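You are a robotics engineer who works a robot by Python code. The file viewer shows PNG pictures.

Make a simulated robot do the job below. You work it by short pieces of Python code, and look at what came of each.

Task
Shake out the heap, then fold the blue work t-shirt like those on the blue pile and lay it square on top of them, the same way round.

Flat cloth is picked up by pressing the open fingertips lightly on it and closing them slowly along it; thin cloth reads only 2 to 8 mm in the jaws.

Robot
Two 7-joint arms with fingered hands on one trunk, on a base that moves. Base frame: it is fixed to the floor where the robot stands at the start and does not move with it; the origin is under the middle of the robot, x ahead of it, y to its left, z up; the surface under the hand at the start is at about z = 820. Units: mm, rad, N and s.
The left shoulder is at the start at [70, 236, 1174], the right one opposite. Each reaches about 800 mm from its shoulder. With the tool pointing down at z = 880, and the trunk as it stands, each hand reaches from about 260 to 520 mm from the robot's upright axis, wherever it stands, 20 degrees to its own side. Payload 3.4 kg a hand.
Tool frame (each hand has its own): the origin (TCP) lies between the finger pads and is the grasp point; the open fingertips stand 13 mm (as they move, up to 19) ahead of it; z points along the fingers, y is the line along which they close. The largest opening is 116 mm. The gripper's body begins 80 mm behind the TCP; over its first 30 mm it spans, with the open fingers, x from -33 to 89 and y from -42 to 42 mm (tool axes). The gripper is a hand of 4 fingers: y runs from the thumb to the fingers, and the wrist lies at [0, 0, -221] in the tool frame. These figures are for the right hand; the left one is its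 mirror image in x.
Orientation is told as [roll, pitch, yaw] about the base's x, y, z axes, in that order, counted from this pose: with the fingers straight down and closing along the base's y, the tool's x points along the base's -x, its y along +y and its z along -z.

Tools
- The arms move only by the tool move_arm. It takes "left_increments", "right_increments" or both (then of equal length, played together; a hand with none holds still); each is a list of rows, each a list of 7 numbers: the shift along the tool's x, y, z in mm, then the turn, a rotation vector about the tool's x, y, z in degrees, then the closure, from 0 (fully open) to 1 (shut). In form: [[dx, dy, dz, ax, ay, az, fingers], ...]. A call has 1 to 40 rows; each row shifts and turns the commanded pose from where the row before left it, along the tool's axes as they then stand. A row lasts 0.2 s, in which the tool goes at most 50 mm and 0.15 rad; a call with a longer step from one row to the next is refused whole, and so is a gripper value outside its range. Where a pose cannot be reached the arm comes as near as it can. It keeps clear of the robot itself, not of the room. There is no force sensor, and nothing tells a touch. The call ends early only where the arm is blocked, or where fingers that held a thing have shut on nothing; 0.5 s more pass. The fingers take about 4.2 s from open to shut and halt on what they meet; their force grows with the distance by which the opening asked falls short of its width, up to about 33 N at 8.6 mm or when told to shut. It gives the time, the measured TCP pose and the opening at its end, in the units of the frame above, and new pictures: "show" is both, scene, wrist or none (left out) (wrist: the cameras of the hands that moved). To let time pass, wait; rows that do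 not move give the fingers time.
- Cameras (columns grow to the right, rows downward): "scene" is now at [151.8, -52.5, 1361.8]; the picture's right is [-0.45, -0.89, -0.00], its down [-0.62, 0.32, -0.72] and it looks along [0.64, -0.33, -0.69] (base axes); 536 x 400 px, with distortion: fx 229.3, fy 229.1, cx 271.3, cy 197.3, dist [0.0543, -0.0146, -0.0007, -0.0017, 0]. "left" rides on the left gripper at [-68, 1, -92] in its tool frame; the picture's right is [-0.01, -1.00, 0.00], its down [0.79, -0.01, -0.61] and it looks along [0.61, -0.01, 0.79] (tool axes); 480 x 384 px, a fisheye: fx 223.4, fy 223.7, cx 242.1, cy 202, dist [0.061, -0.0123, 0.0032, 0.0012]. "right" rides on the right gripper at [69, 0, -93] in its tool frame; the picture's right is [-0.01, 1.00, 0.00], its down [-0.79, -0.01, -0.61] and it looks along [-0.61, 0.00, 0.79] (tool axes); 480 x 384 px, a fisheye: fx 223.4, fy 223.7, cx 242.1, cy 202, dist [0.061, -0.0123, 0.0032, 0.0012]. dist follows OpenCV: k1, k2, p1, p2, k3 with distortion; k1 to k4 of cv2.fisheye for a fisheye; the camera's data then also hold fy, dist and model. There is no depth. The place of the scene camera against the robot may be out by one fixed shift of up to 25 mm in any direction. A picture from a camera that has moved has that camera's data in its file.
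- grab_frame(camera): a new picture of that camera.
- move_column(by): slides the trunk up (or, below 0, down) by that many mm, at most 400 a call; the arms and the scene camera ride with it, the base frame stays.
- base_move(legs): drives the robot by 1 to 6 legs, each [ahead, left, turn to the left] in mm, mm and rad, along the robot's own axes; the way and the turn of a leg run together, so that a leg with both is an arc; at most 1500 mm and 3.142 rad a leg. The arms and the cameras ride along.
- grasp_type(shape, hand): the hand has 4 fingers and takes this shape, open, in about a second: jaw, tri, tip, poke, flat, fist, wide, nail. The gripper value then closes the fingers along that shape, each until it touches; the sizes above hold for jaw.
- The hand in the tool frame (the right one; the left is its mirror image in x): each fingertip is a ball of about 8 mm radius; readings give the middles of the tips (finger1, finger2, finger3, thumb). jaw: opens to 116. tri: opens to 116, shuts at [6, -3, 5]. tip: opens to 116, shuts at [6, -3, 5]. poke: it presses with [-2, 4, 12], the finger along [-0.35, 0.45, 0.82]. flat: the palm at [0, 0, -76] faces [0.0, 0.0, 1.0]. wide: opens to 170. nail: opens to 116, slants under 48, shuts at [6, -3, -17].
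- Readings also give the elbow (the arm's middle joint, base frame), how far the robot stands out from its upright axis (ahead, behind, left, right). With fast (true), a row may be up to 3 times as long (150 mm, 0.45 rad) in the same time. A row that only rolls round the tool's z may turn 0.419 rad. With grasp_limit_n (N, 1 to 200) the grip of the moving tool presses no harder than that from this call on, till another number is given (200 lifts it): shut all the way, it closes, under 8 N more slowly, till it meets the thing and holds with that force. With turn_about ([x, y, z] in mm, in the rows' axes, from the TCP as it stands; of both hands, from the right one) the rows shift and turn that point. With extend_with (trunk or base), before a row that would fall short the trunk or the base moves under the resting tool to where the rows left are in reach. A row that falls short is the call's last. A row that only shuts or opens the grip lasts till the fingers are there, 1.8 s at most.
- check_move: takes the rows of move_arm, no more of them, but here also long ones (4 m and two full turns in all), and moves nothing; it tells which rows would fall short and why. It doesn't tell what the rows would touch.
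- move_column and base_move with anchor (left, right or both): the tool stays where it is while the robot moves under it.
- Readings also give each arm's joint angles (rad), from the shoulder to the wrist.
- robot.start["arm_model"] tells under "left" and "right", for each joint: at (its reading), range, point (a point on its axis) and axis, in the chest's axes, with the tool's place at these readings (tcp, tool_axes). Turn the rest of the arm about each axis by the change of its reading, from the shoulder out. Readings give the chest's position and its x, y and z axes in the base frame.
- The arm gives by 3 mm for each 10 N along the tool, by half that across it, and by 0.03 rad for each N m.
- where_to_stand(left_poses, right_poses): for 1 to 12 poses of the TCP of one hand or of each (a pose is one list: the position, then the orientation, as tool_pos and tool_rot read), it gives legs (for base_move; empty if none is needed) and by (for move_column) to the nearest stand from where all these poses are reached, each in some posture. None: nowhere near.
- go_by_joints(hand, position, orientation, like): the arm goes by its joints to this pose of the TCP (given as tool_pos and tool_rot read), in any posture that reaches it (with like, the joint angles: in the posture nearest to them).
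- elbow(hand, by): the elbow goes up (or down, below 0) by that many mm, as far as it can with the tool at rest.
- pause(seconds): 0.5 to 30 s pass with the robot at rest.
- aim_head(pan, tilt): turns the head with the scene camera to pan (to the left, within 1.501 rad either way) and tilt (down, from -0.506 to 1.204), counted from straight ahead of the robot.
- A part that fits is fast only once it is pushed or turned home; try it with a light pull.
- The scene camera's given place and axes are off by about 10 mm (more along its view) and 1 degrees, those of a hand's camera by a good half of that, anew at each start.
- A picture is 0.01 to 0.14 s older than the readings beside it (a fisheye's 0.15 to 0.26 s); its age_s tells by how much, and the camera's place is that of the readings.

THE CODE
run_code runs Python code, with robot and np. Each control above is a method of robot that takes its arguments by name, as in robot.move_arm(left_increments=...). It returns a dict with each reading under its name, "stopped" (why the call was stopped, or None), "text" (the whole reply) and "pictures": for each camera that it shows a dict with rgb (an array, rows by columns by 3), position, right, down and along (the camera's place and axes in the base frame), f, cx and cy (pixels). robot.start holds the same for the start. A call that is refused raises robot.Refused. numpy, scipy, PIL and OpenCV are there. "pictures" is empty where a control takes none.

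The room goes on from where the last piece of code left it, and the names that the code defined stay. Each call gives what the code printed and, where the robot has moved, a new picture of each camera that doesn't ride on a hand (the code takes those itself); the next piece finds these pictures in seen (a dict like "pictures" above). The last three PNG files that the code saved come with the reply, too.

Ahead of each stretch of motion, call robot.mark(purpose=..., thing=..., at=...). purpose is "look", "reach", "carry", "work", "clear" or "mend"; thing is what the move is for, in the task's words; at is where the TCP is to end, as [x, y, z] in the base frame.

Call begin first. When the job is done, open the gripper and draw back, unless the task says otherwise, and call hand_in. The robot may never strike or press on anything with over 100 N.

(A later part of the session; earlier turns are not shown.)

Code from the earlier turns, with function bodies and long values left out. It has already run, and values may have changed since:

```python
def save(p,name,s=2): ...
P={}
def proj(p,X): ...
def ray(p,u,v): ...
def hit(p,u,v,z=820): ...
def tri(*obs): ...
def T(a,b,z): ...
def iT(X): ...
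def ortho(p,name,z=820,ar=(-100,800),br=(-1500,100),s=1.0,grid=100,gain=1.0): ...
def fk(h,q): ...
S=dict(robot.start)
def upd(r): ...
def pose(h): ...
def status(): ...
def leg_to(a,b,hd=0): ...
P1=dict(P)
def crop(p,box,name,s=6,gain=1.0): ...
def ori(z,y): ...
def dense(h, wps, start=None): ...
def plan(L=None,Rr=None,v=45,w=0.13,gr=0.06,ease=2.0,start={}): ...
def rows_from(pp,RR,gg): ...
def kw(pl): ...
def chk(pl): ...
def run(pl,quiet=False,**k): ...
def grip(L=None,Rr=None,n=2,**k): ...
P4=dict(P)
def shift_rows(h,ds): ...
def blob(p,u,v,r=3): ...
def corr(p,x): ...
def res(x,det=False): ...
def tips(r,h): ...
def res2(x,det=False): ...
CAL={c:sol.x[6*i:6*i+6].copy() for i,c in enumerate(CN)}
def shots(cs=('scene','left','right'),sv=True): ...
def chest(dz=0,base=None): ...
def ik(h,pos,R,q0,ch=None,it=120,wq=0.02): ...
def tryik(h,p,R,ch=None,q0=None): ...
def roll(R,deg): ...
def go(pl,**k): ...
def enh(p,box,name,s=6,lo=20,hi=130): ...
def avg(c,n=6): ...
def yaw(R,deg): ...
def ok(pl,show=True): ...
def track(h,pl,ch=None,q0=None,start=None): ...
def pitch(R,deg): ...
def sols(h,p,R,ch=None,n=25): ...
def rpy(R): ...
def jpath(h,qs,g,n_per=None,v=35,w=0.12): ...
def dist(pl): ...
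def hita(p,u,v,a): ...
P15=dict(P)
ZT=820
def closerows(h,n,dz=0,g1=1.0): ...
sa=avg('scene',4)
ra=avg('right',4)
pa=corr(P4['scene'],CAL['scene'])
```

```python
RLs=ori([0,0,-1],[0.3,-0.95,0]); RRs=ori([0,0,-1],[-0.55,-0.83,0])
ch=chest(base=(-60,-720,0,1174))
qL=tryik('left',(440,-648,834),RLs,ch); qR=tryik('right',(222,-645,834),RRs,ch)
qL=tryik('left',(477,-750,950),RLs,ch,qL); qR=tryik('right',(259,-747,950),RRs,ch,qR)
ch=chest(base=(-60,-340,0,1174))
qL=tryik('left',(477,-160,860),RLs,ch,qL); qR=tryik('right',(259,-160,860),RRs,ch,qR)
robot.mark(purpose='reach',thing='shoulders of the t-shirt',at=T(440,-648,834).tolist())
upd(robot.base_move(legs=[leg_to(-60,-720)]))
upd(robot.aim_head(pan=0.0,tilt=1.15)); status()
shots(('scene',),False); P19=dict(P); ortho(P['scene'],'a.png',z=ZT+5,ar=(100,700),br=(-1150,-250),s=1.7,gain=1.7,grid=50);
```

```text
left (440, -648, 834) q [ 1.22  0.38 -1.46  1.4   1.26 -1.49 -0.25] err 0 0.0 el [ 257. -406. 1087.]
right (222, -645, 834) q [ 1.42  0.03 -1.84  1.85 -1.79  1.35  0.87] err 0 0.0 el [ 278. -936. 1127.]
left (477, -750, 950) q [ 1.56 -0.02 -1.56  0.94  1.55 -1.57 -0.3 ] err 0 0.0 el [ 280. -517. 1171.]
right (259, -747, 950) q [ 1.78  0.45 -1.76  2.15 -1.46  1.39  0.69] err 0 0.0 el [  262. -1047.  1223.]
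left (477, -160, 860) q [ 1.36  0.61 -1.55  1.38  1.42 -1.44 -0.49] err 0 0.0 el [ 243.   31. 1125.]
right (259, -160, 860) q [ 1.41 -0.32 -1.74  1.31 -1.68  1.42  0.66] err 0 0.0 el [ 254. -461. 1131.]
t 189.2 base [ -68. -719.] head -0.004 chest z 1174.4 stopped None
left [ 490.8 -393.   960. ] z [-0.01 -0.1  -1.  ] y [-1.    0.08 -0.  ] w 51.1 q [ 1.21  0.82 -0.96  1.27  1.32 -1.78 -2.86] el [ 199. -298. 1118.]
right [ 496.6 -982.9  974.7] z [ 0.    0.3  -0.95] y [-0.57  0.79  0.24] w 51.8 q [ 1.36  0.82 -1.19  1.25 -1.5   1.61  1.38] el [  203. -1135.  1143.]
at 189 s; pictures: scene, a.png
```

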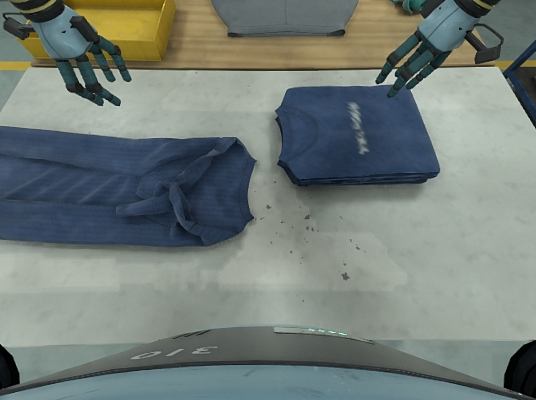

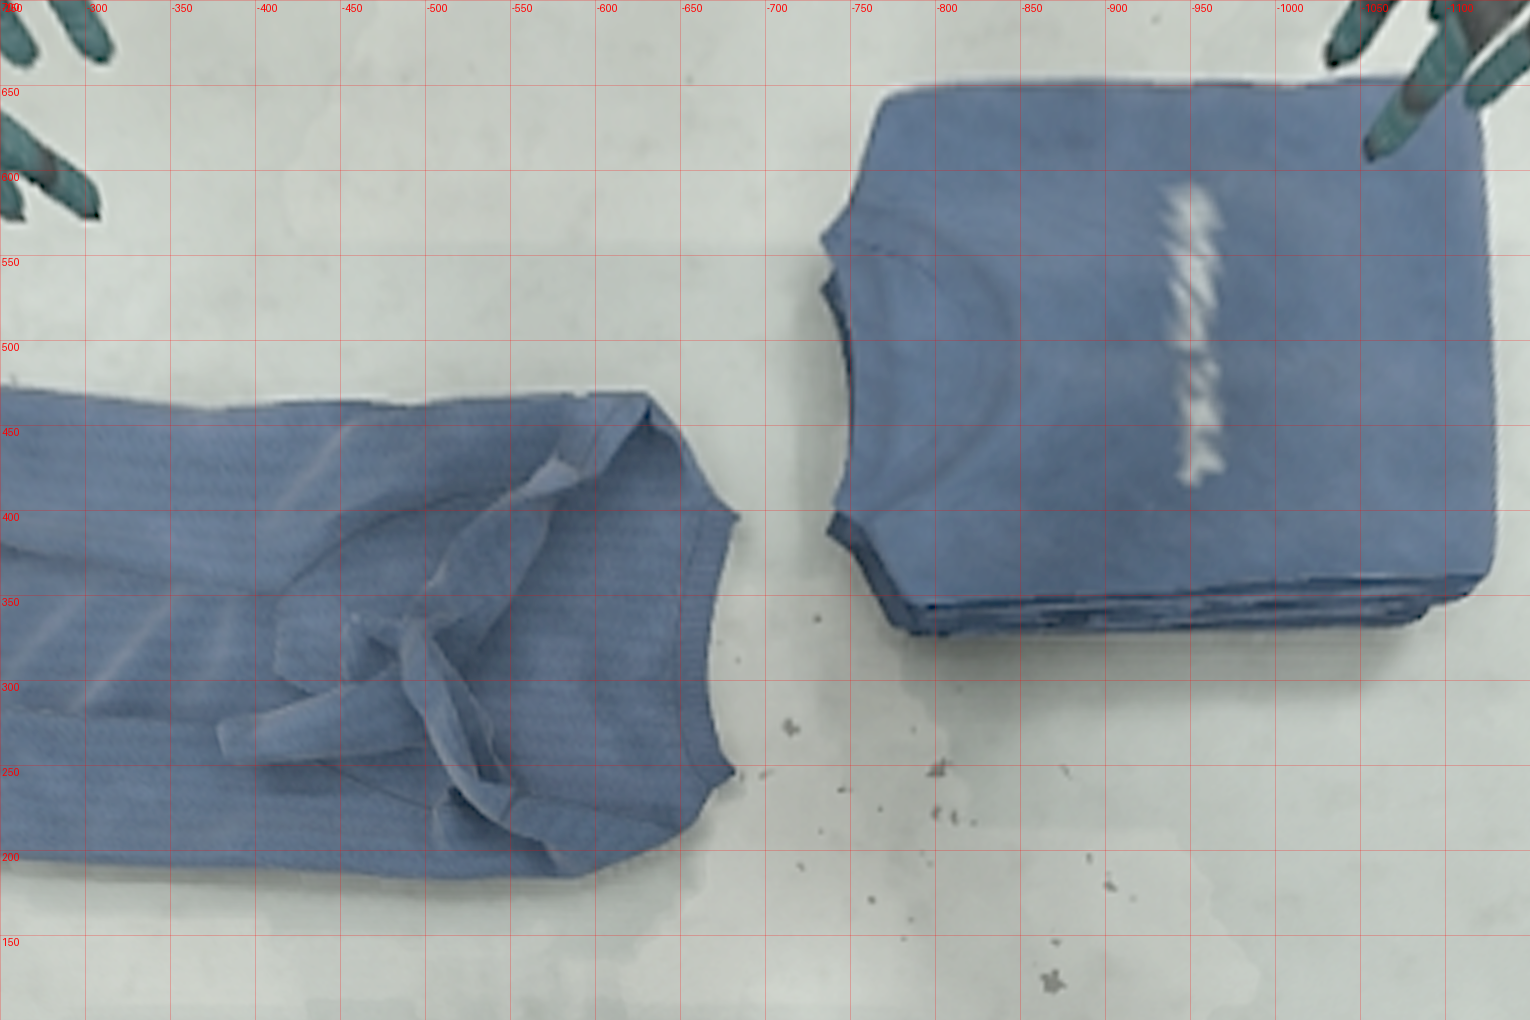

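```python
RLs=ori([0,0,-1],[0.45,-0.89,0]); RRs=ori([0,0,-1],[-0.65,-0.76,0])
pl=plan(L=[((470,-560,950),ori([0,0,-1],[-0.3,-0.95,0]),0.55),((448,-638,885),RLs,0.55)],Rr=[((270,-760,960),ori([0,0.1,-1],[-1,-0.2,0]),0.55),((206,-639,885),RRs,0.55)],v=42,w=0.145)
track('left',pl); track('right',pl); print(dist(pl))
go(pl); shots(('left','right'),False)
ortho(P['left'],'left.png',z=ZT+5,ar=(320,560),br=(-780,-500),s=3,gain=1.7,grid=20); ortho(P['right'],'right.png',z=ZT+5,ar=(100,340),br=(-780,-500),s=3,gain=1.7,grid=20);
```

```text
left end q [ 1.46  0.41 -1.63  1.41  1.49 -1.46 -0.09] max err 0 0.0 el [ 264. -397. 1144.]
right end q [ 1.62  0.   -1.81  1.91 -1.61  1.33  1.04] max err 0 0.0 el [ 275. -927. 1180.]
[573. 540. 501. 464. 429. 397. 367. 340. 315. 294. 276. 261. 251. 244. 241. 241. 242.]
t 193.2 base [ -68. -719.] head -0.004 chest z 1174.2 stopped None
left [ 447.7 -637.2  885.6] z [-0.  0. -1.] y [ 0.45 -0.89 -0.  ] w 51.1 q [ 1.1   0.36 -1.12  1.43  1.09 -1.76 -0.17] el [ 245. -412. 1066.]
right [ 205.7 -638.7  885.1] z [ 0. -0. -1.] y [-0.65 -0.76  0.  ] w 51.8 q [ 1.31  0.04 -1.61  1.91 -1.84  1.62  1.  ] el [ 264. -937. 1102.]
at 193 s; pictures: scene, left.png, right.png
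```

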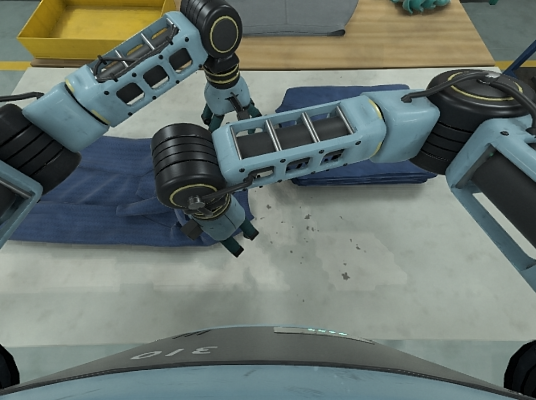

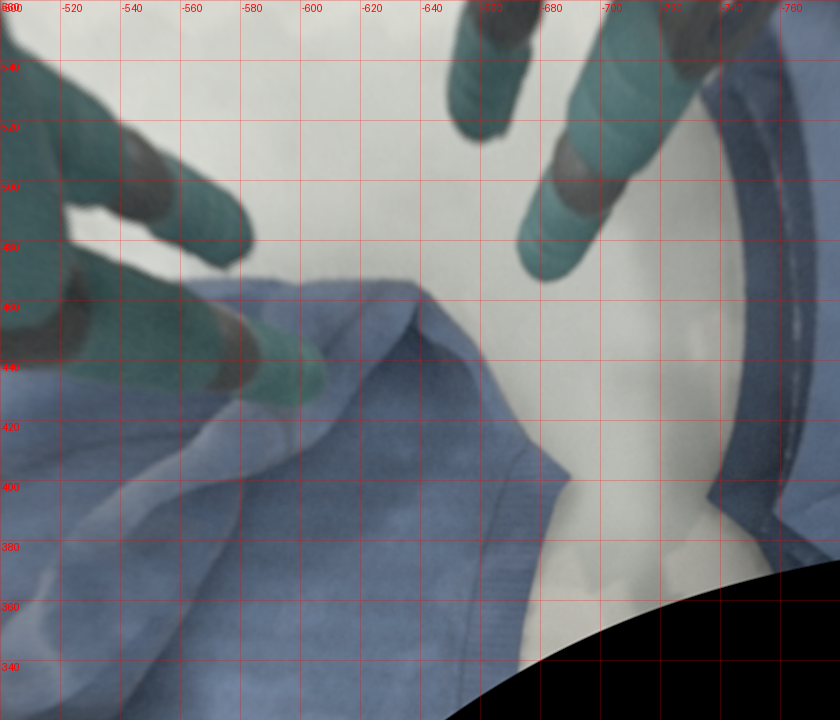

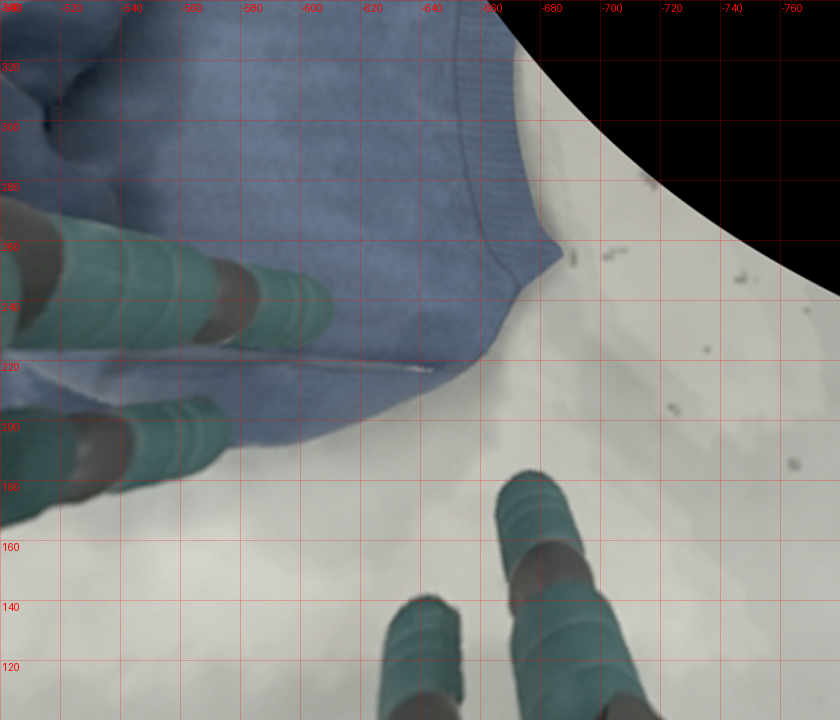

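```python
go(plan(L=[((450,-641,850),None),((450,-641,832),None)],Rr=[((213,-640,850),None),((213,-640,832),None)],v=15,ease=1.5))
grip(L=1.0,Rr=1.0,n=2); print(S['left_fingertips'],S['right_fingertips'])
shots(('left','right'))
```

```text
t 194.6 base [ -68. -719.] head -0.004 chest z 1174.6 stopped None
left [ 449.7 -641.8  836. ] z [ 0.    0.01 -1.  ] y [ 0.45 -0.89 -0.  ] w 51.1 q [ 1.04  0.32 -1.16  1.34  1.03 -1.65 -0.2 ] el [ 240. -421. 1049.]
right [ 212.4 -639.6  835.2] z [ 0.01  0.   -1.  ] y [-0.65 -0.76 -0.  ] w 52.2 q [ 1.24  0.05 -1.71  1.84 -1.93  1.52  0.96] el [ 258. -940. 1083.]
STOPPED time: 198.4
left_tool_pos: [647.8, -709.0, 836.2]
left_tool_rot: [-0.002, 0.0, -3.047]
left_grip_width: 0.4
left_shape: jaw
left_fingertips: [[-19.5, 11.6, 5.5], [19.4, -7.1, -0.1], [19.2, -22.9, 3.8], [-17.6, -0.8, 2.9]]
left_joint angles: [1.042, 0.321, -1.161, 1.337, 1.028, -1.655, -0.201]
left_elbow: [534.0, -425.0, 1049.0]
right_tool_pos: [429.0, -617.6, 834.4]
right_tool_rot: [-0.007, 0.002, 2.052]
right_grip_width: 11.9
right_shape: jaw
right_fingertips: [[19.0, 1.6, 3.4], [-19.1, -4.9, 0.0], [-19.1, -20.6, 1.6], [18.0, -14.0, 4.2]]
right_joint angles: [1.244, 0.049, -1.707, 1.843, -1.936, 1.517, 0.956]
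right_elbow: [358.0, -914.0, 1082.0]
left joints allow a turn about the tool's z of: [2.793, -3.665]
right joints allow a turn about the tool's z of: [2.443, -4.014]
trunk travel left (down, up): [-681.0, 259.0]
robot x, y, heading: [137.2, -587.1, -0.385]
stands out: [570.0, 260.0, 370.0, 290.0]
chest position: [139.9, -585.5, 1174.0]
chest axes: [[0.9259, -0.3777, -0.0024], [0.3777, 0.9259, -0.0003], [0.0024, -0.0006, 1.0]]
head pan, tilt: [-0.002, 1.148]
stopped in row 2 (left hand): the arm was blocked; the commanded pose is now the measured one
t 198.4 base [ -68. -719.] head -0.004 chest z 1174.0 stopped stopped in row 2 (left hand): the arm was blocked; the commanded pose is now the measured one
left [ 451.  -642.4  836.2] z [-0.  0. -1.] y [ 0.46 -0.89 -0.  ] w 0.4 q [ 1.04  0.32 -1.16  1.34  1.03 -1.66 -0.2 ] el [ 240. -421. 1049.]
right [ 213.9 -638.9  834.4] z [ 0.01  0.   -1.  ] y [-0.65 -0.76 -0.01] w 11.9 q [ 1.24  0.05 -1.71  1.84 -1.94  1.52  0.96] el [ 258. -940. 1082.]
[[-19.5, 11.6, 5.5], [19.4, -7.1, -0.1], [19.2, -22.9, 3.8], [-17.6, -0.8, 2.9]] [[19.0, 1.6, 3.4], [-19.1, -4.9, 0.0], [-19.1, -20.6, 1.6], [18.0, -14.0, 4.2]]
at 199 s; pictures: scene, left.png, right.png
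```

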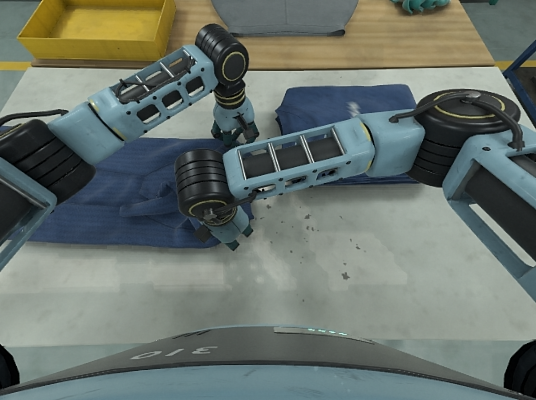

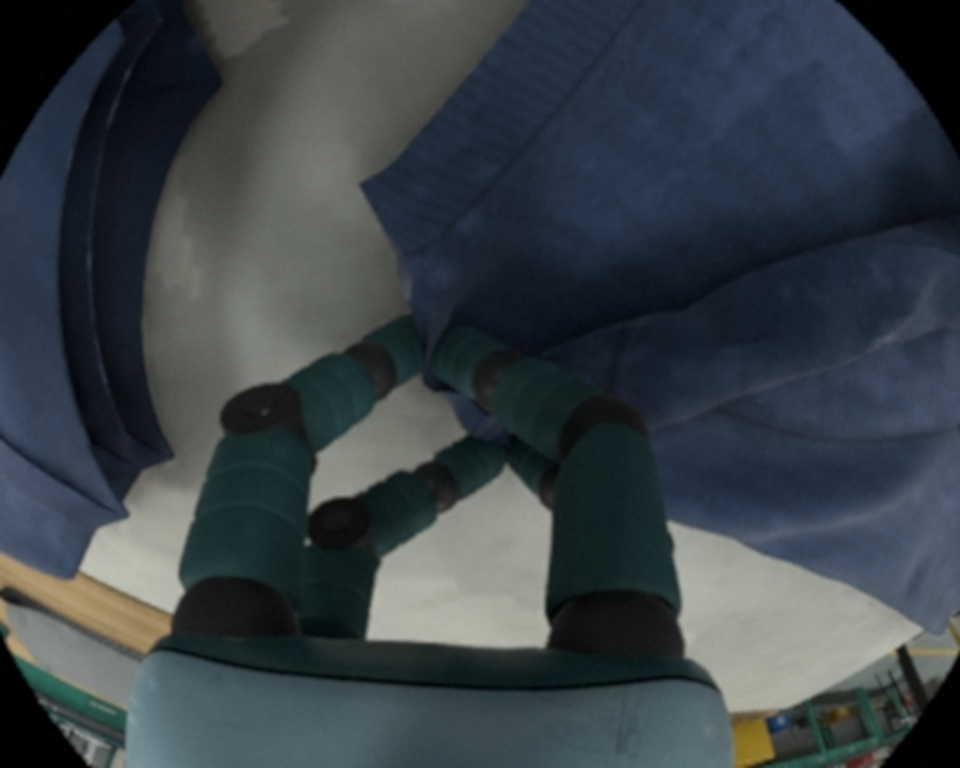

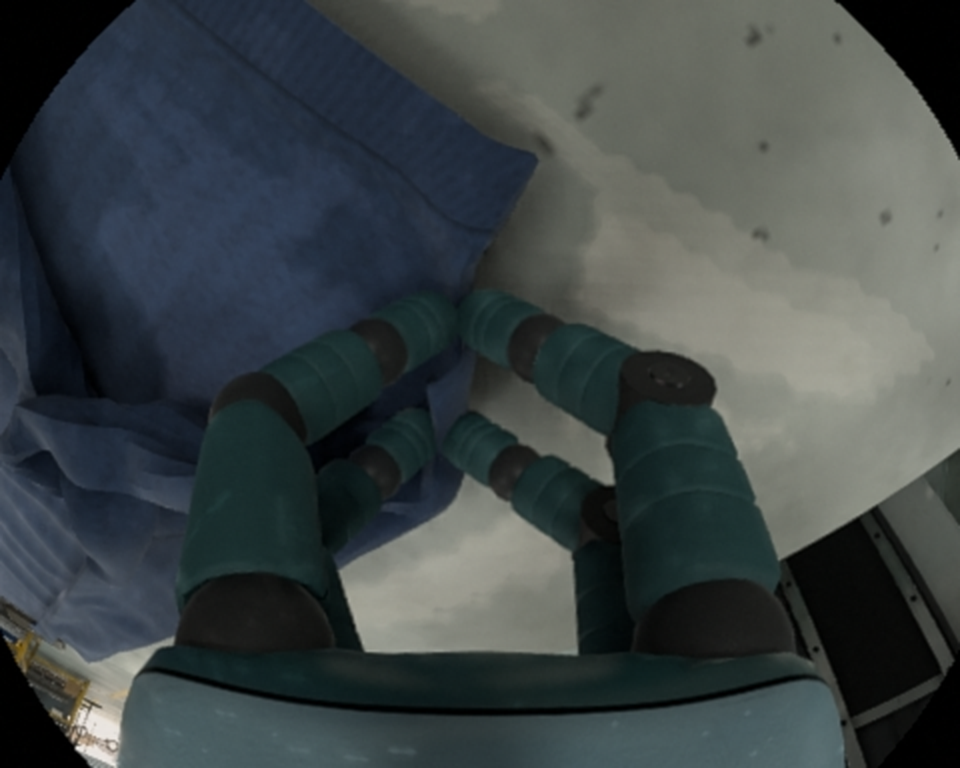

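```python
robot.mark(purpose='work',thing='fold the collar half over the hem half',at=T(477,-165,860).tolist())
go(plan(L=[((452,-643,880),None)],Rr=[((216,-641,880),None)],v=15,ease=1.5)); print(S['left_fingertips'],S['right_fingertips'])
shots(('left','right'))
```

```text
t 200.8 base [ -68. -719.] head -0.004 chest z 1174.2 stopped None
left [ 451.7 -642.8  879.8] z [ 0.  0. -1.] y [ 0.46 -0.89  0.  ] w 0.4 q [ 1.1   0.33 -1.12  1.39  1.07 -1.75 -0.18] el [ 246. -420. 1063.]
right [ 215.8 -640.7  879.2] z [ 0.01  0.   -1.  ] y [-0.65 -0.76 -0.  ] w 11.9 q [ 1.31  0.06 -1.62  1.9  -1.85  1.6   0.97] el [ 264. -942. 1102.]
[[-19.5, 11.6, 5.5], [19.4, -7.1, -0.1], [19.2, -22.9, 3.8], [-17.6, -0.8, 2.9]] [[19.0, 1.6, 3.4], [-19.1, -4.9, 0.0], [-19.1, -20.6, 1.6], [18.0, -14.0, 4.2]]
at 201 s; pictures: scene, left.png, right.png
```

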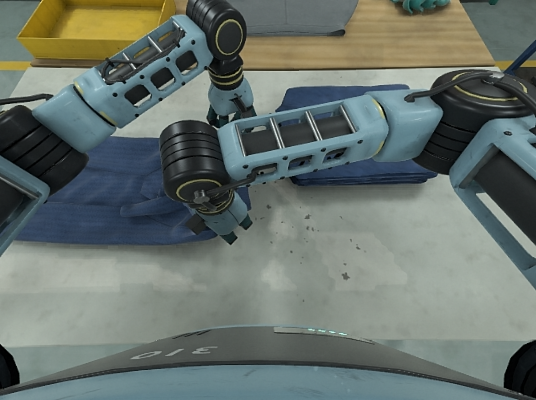

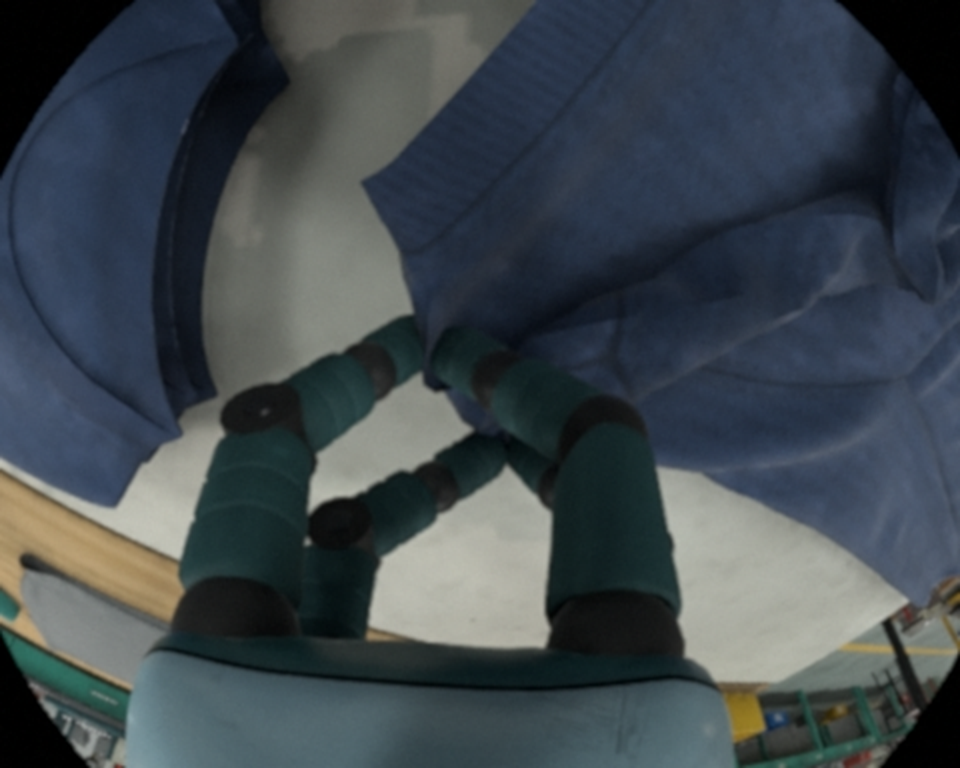

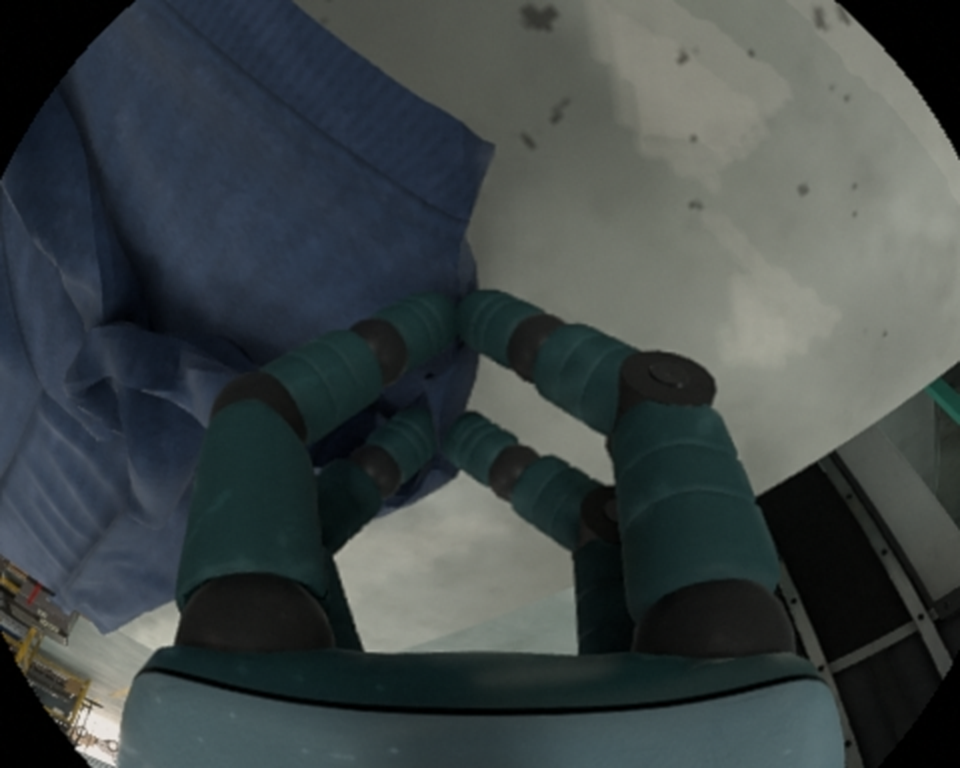

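```python
pl=plan(L=[((466,-725,935),None),((478,-745,975),None),((484,-690,1025),None),((486,-620,1040),None)],Rr=[((229,-723,935),None),((240,-743,975),None),((246,-688,1025),None),((248,-618,1040),None)],v=24,ease=2)
go(pl,quiet=True)
upd(robot.base_move(legs=[leg_to(-68,-480)])); status()
shots(); 
```

```text
t 208.3 base [ -70. -486.] head -0.004 chest z 1173.8 stopped None
left [ 487.9 -388.6 1039.8] z [ 0.  0. -1.] y [ 0.46 -0.89  0.  ] w 0.4 q [ 1.57  0.34 -1.27  1.21  1.45 -1.85 -0.23] el [ 270. -188. 1182.]
right [ 249.1 -386.9 1040. ] z [ 0.01 -0.   -1.  ] y [-0.65 -0.76 -0.  ] w 11.9 q [ 1.72 -0.03 -1.41  1.71 -1.41  1.7   0.89] el [ 270. -690. 1219.]
at 210 s; pictures: scene, scene.png, left.png, right.png
```

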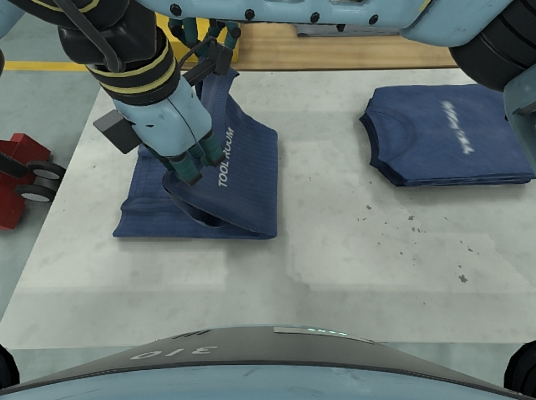

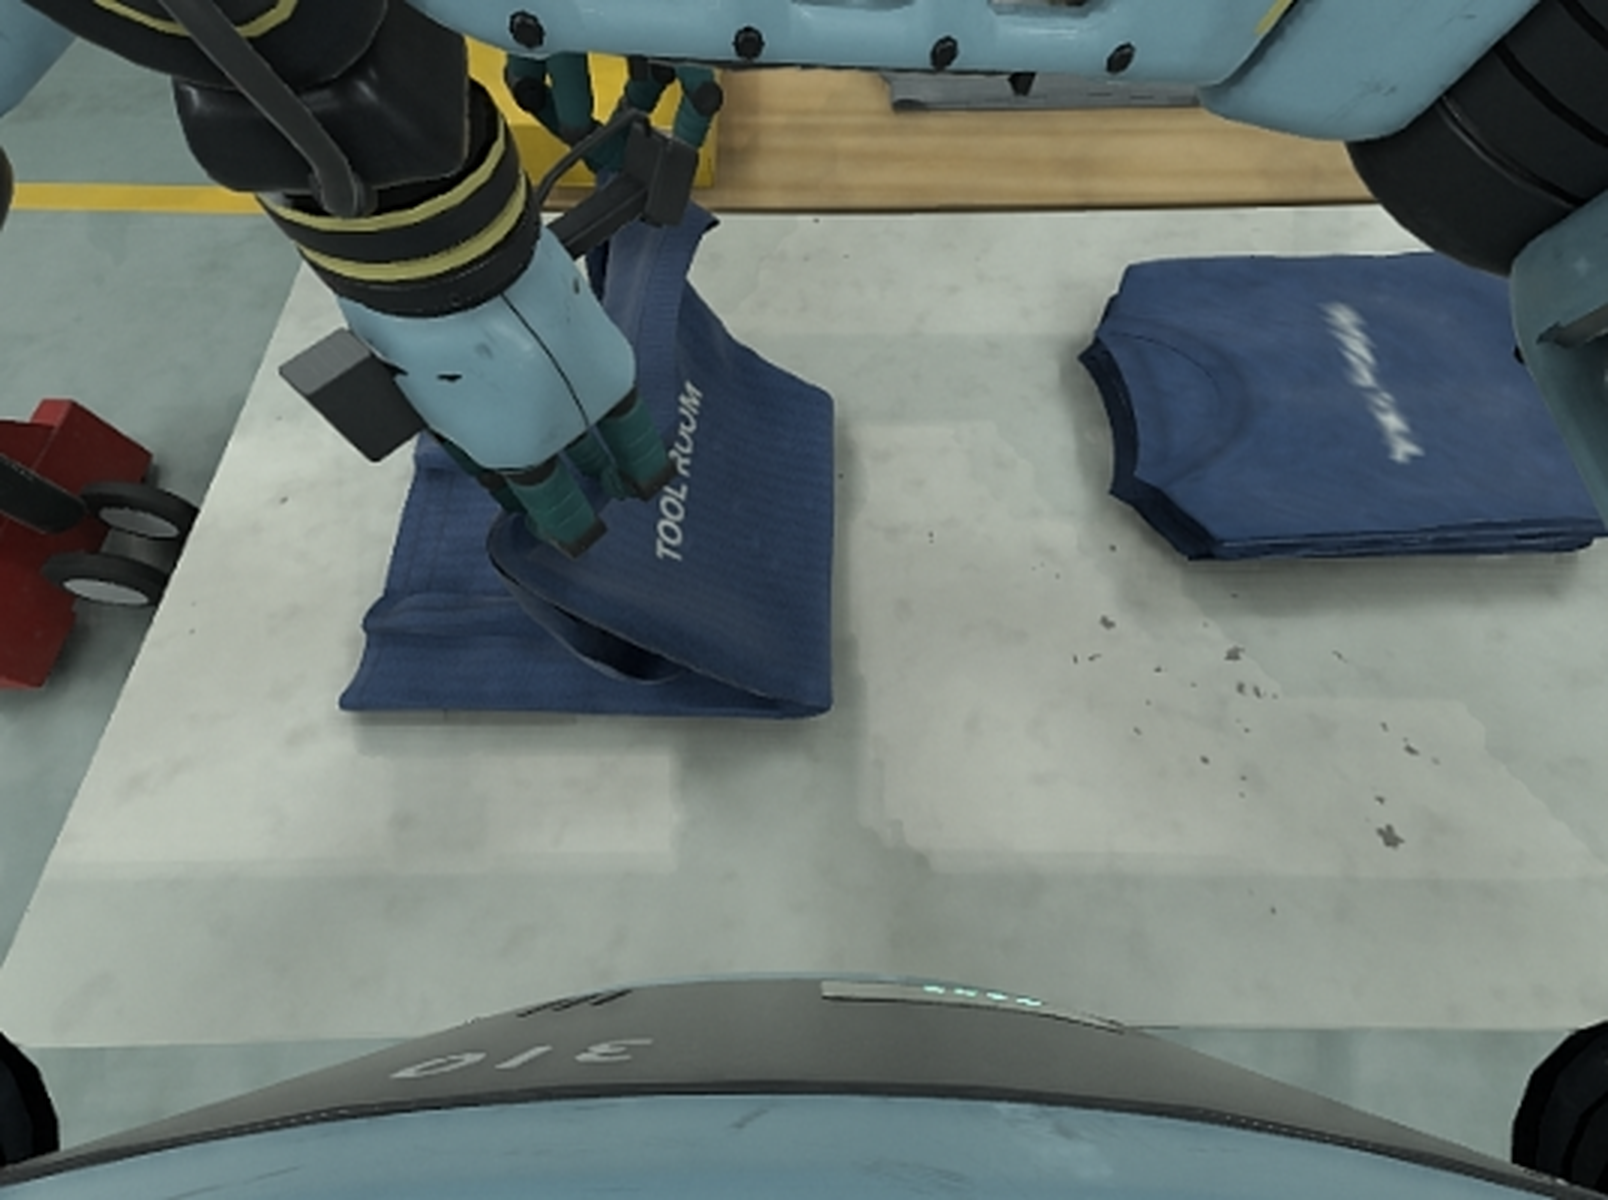

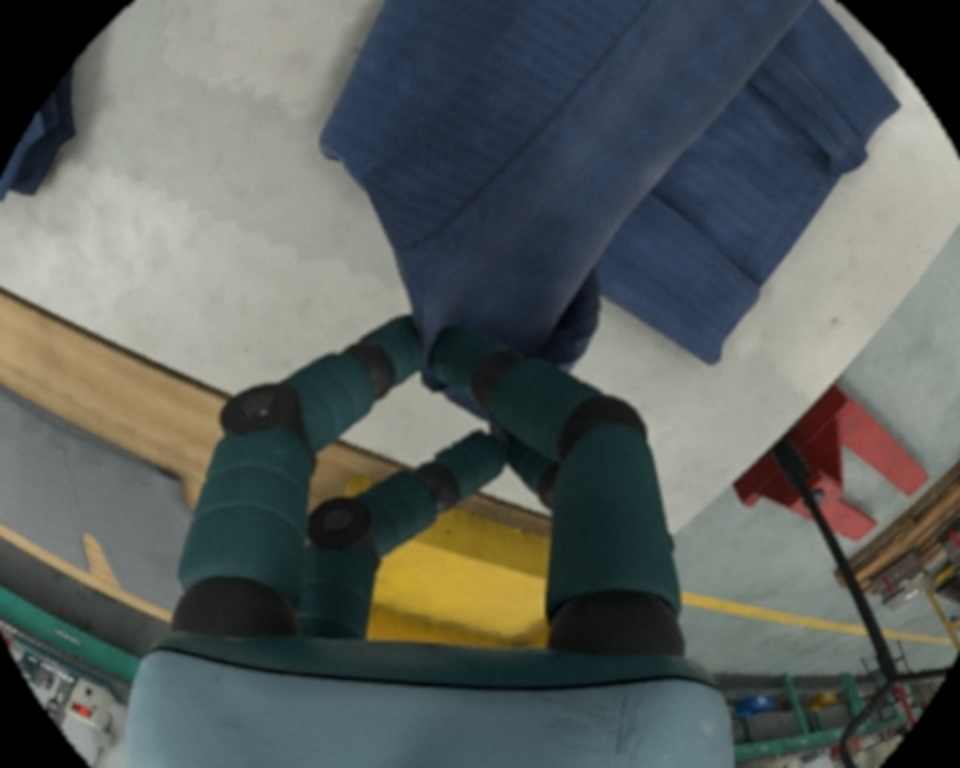

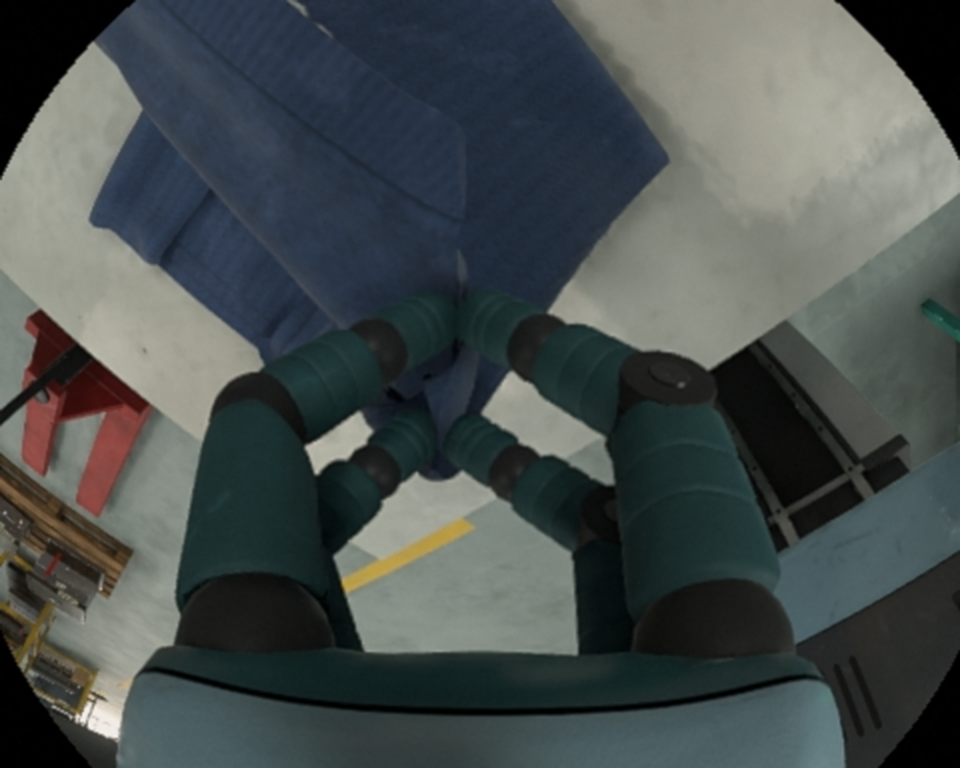

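```python
status()
shots(['scene','left','right'])
p=P['scene']
crop(p,(0,0,536,400),'s3.png',3,1.2)
ortho(p,'o.png',z=826,ar=(100,700),br=(-700,50),s=1.5)
import inspect
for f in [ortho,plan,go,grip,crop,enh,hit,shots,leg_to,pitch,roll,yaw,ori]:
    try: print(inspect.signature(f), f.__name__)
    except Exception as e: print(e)
```

```text
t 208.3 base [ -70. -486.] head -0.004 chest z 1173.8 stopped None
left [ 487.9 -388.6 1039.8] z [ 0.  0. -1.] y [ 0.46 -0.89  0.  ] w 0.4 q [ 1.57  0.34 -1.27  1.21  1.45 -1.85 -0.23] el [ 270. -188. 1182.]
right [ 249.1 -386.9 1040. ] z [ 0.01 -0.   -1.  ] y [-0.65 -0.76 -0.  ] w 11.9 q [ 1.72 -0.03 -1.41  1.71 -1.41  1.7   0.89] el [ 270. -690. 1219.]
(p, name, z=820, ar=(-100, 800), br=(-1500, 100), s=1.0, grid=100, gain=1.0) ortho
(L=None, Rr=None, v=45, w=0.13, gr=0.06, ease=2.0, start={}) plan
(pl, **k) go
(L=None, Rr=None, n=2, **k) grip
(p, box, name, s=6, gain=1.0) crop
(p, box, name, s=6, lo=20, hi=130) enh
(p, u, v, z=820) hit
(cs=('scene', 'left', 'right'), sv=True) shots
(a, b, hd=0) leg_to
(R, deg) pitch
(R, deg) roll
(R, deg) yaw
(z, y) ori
at 211 s; pictures: right.png, s3.png, o.png
```

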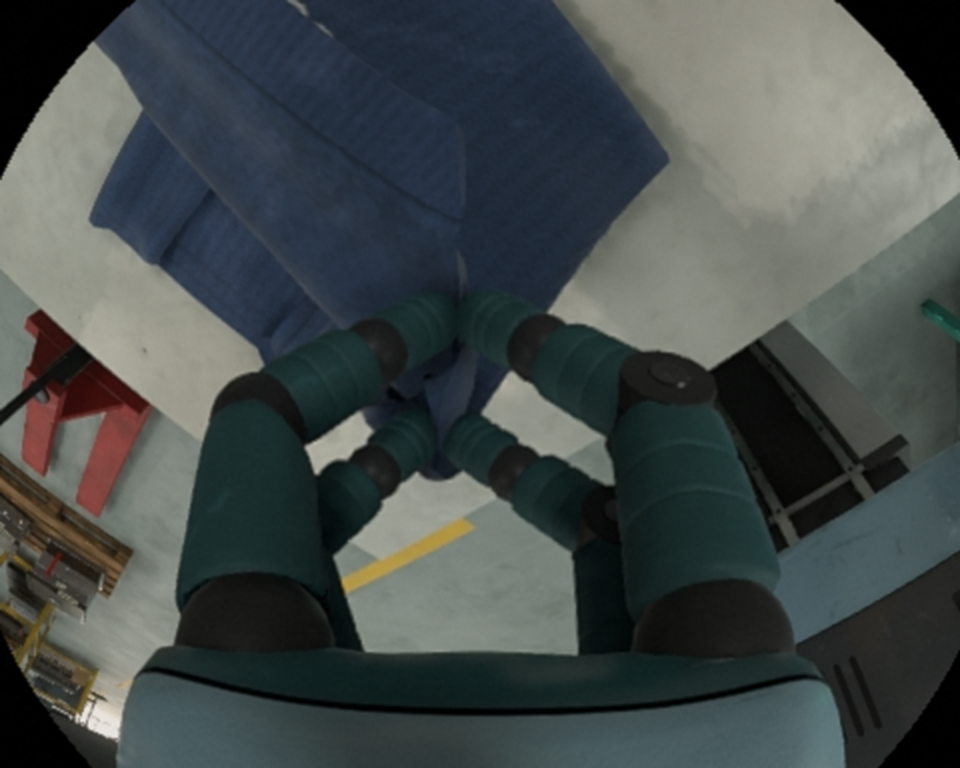

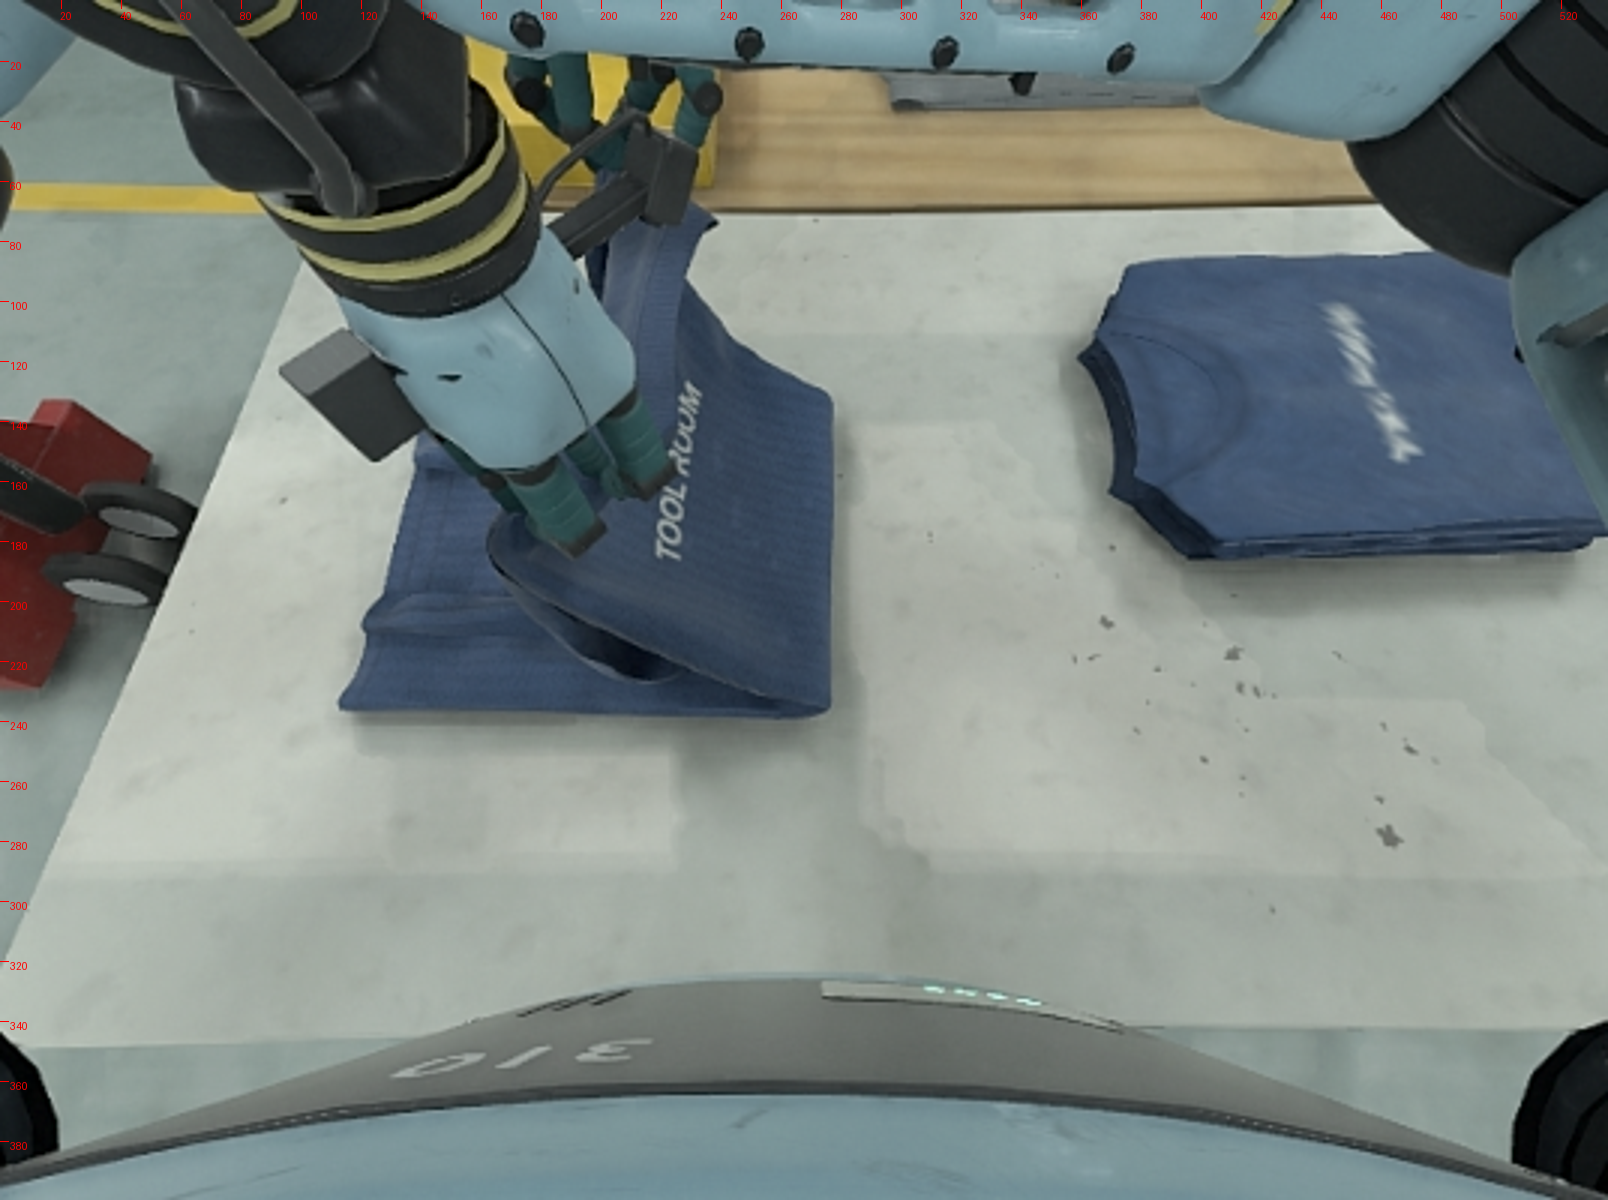

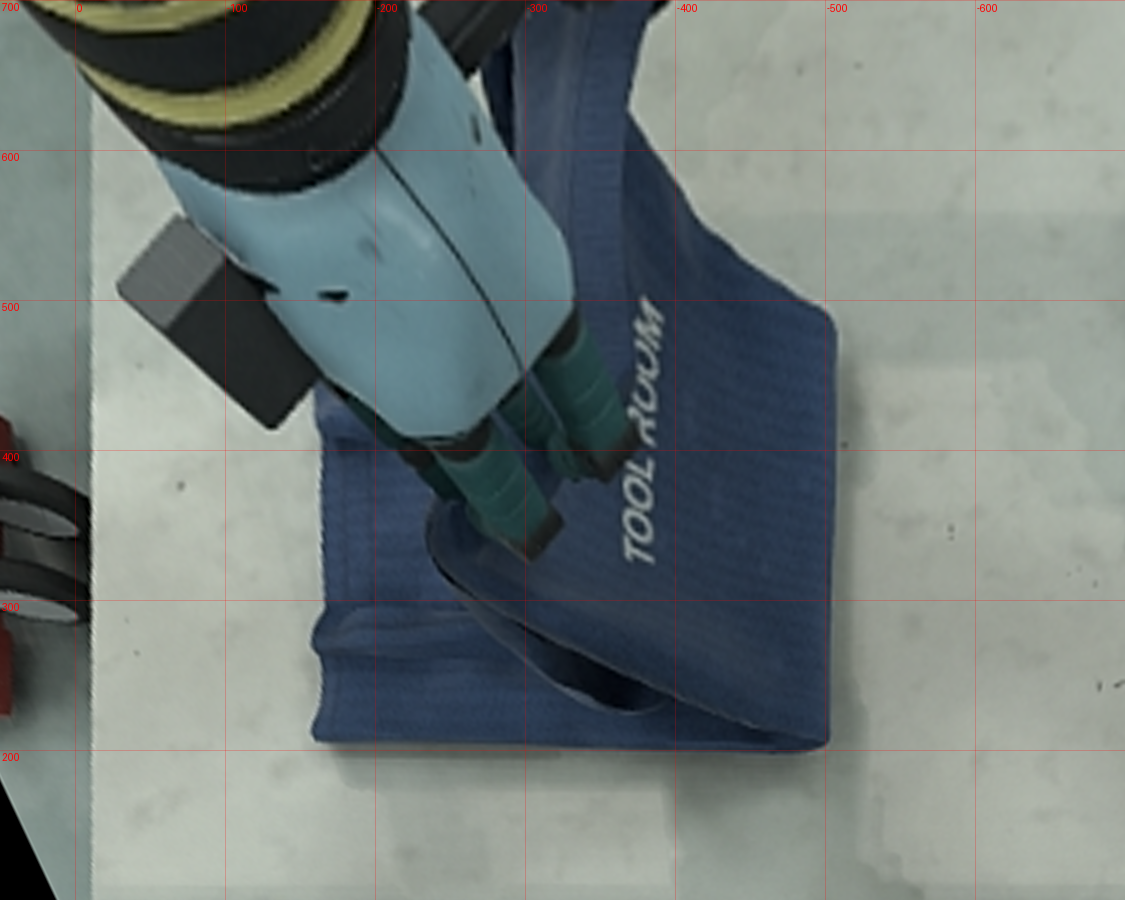

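```python
crop(P['left'],(0,0,480,384),'l2.png',2.5,1.4)
crop(P['scene'],(150,20,290,200),'s6.png',7,1.4)
crop(P['right'],(0,0,480,384),'r2.png',2.5,1.4)
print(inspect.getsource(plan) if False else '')
```

```text
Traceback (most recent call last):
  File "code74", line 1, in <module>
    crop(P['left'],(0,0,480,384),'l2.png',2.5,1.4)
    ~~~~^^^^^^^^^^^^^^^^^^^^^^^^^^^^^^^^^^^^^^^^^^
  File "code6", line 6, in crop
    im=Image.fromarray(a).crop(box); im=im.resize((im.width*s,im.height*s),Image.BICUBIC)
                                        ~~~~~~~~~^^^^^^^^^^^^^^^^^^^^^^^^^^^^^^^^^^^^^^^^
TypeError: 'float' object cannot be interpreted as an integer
at 211 s; pictures: none, as the robot has not moved
```

```python
crop(P['left'],(0,0,480,384),'l2.png',3,1.4)
crop(P['scene'],(150,20,290,200),'s6.png',6,1.4)
crop(P['right'],(0,0,480,384),'r2.png',3,1.4)
```

```text
at 211 s; pictures: l2.png, s6.png, r2.png
```

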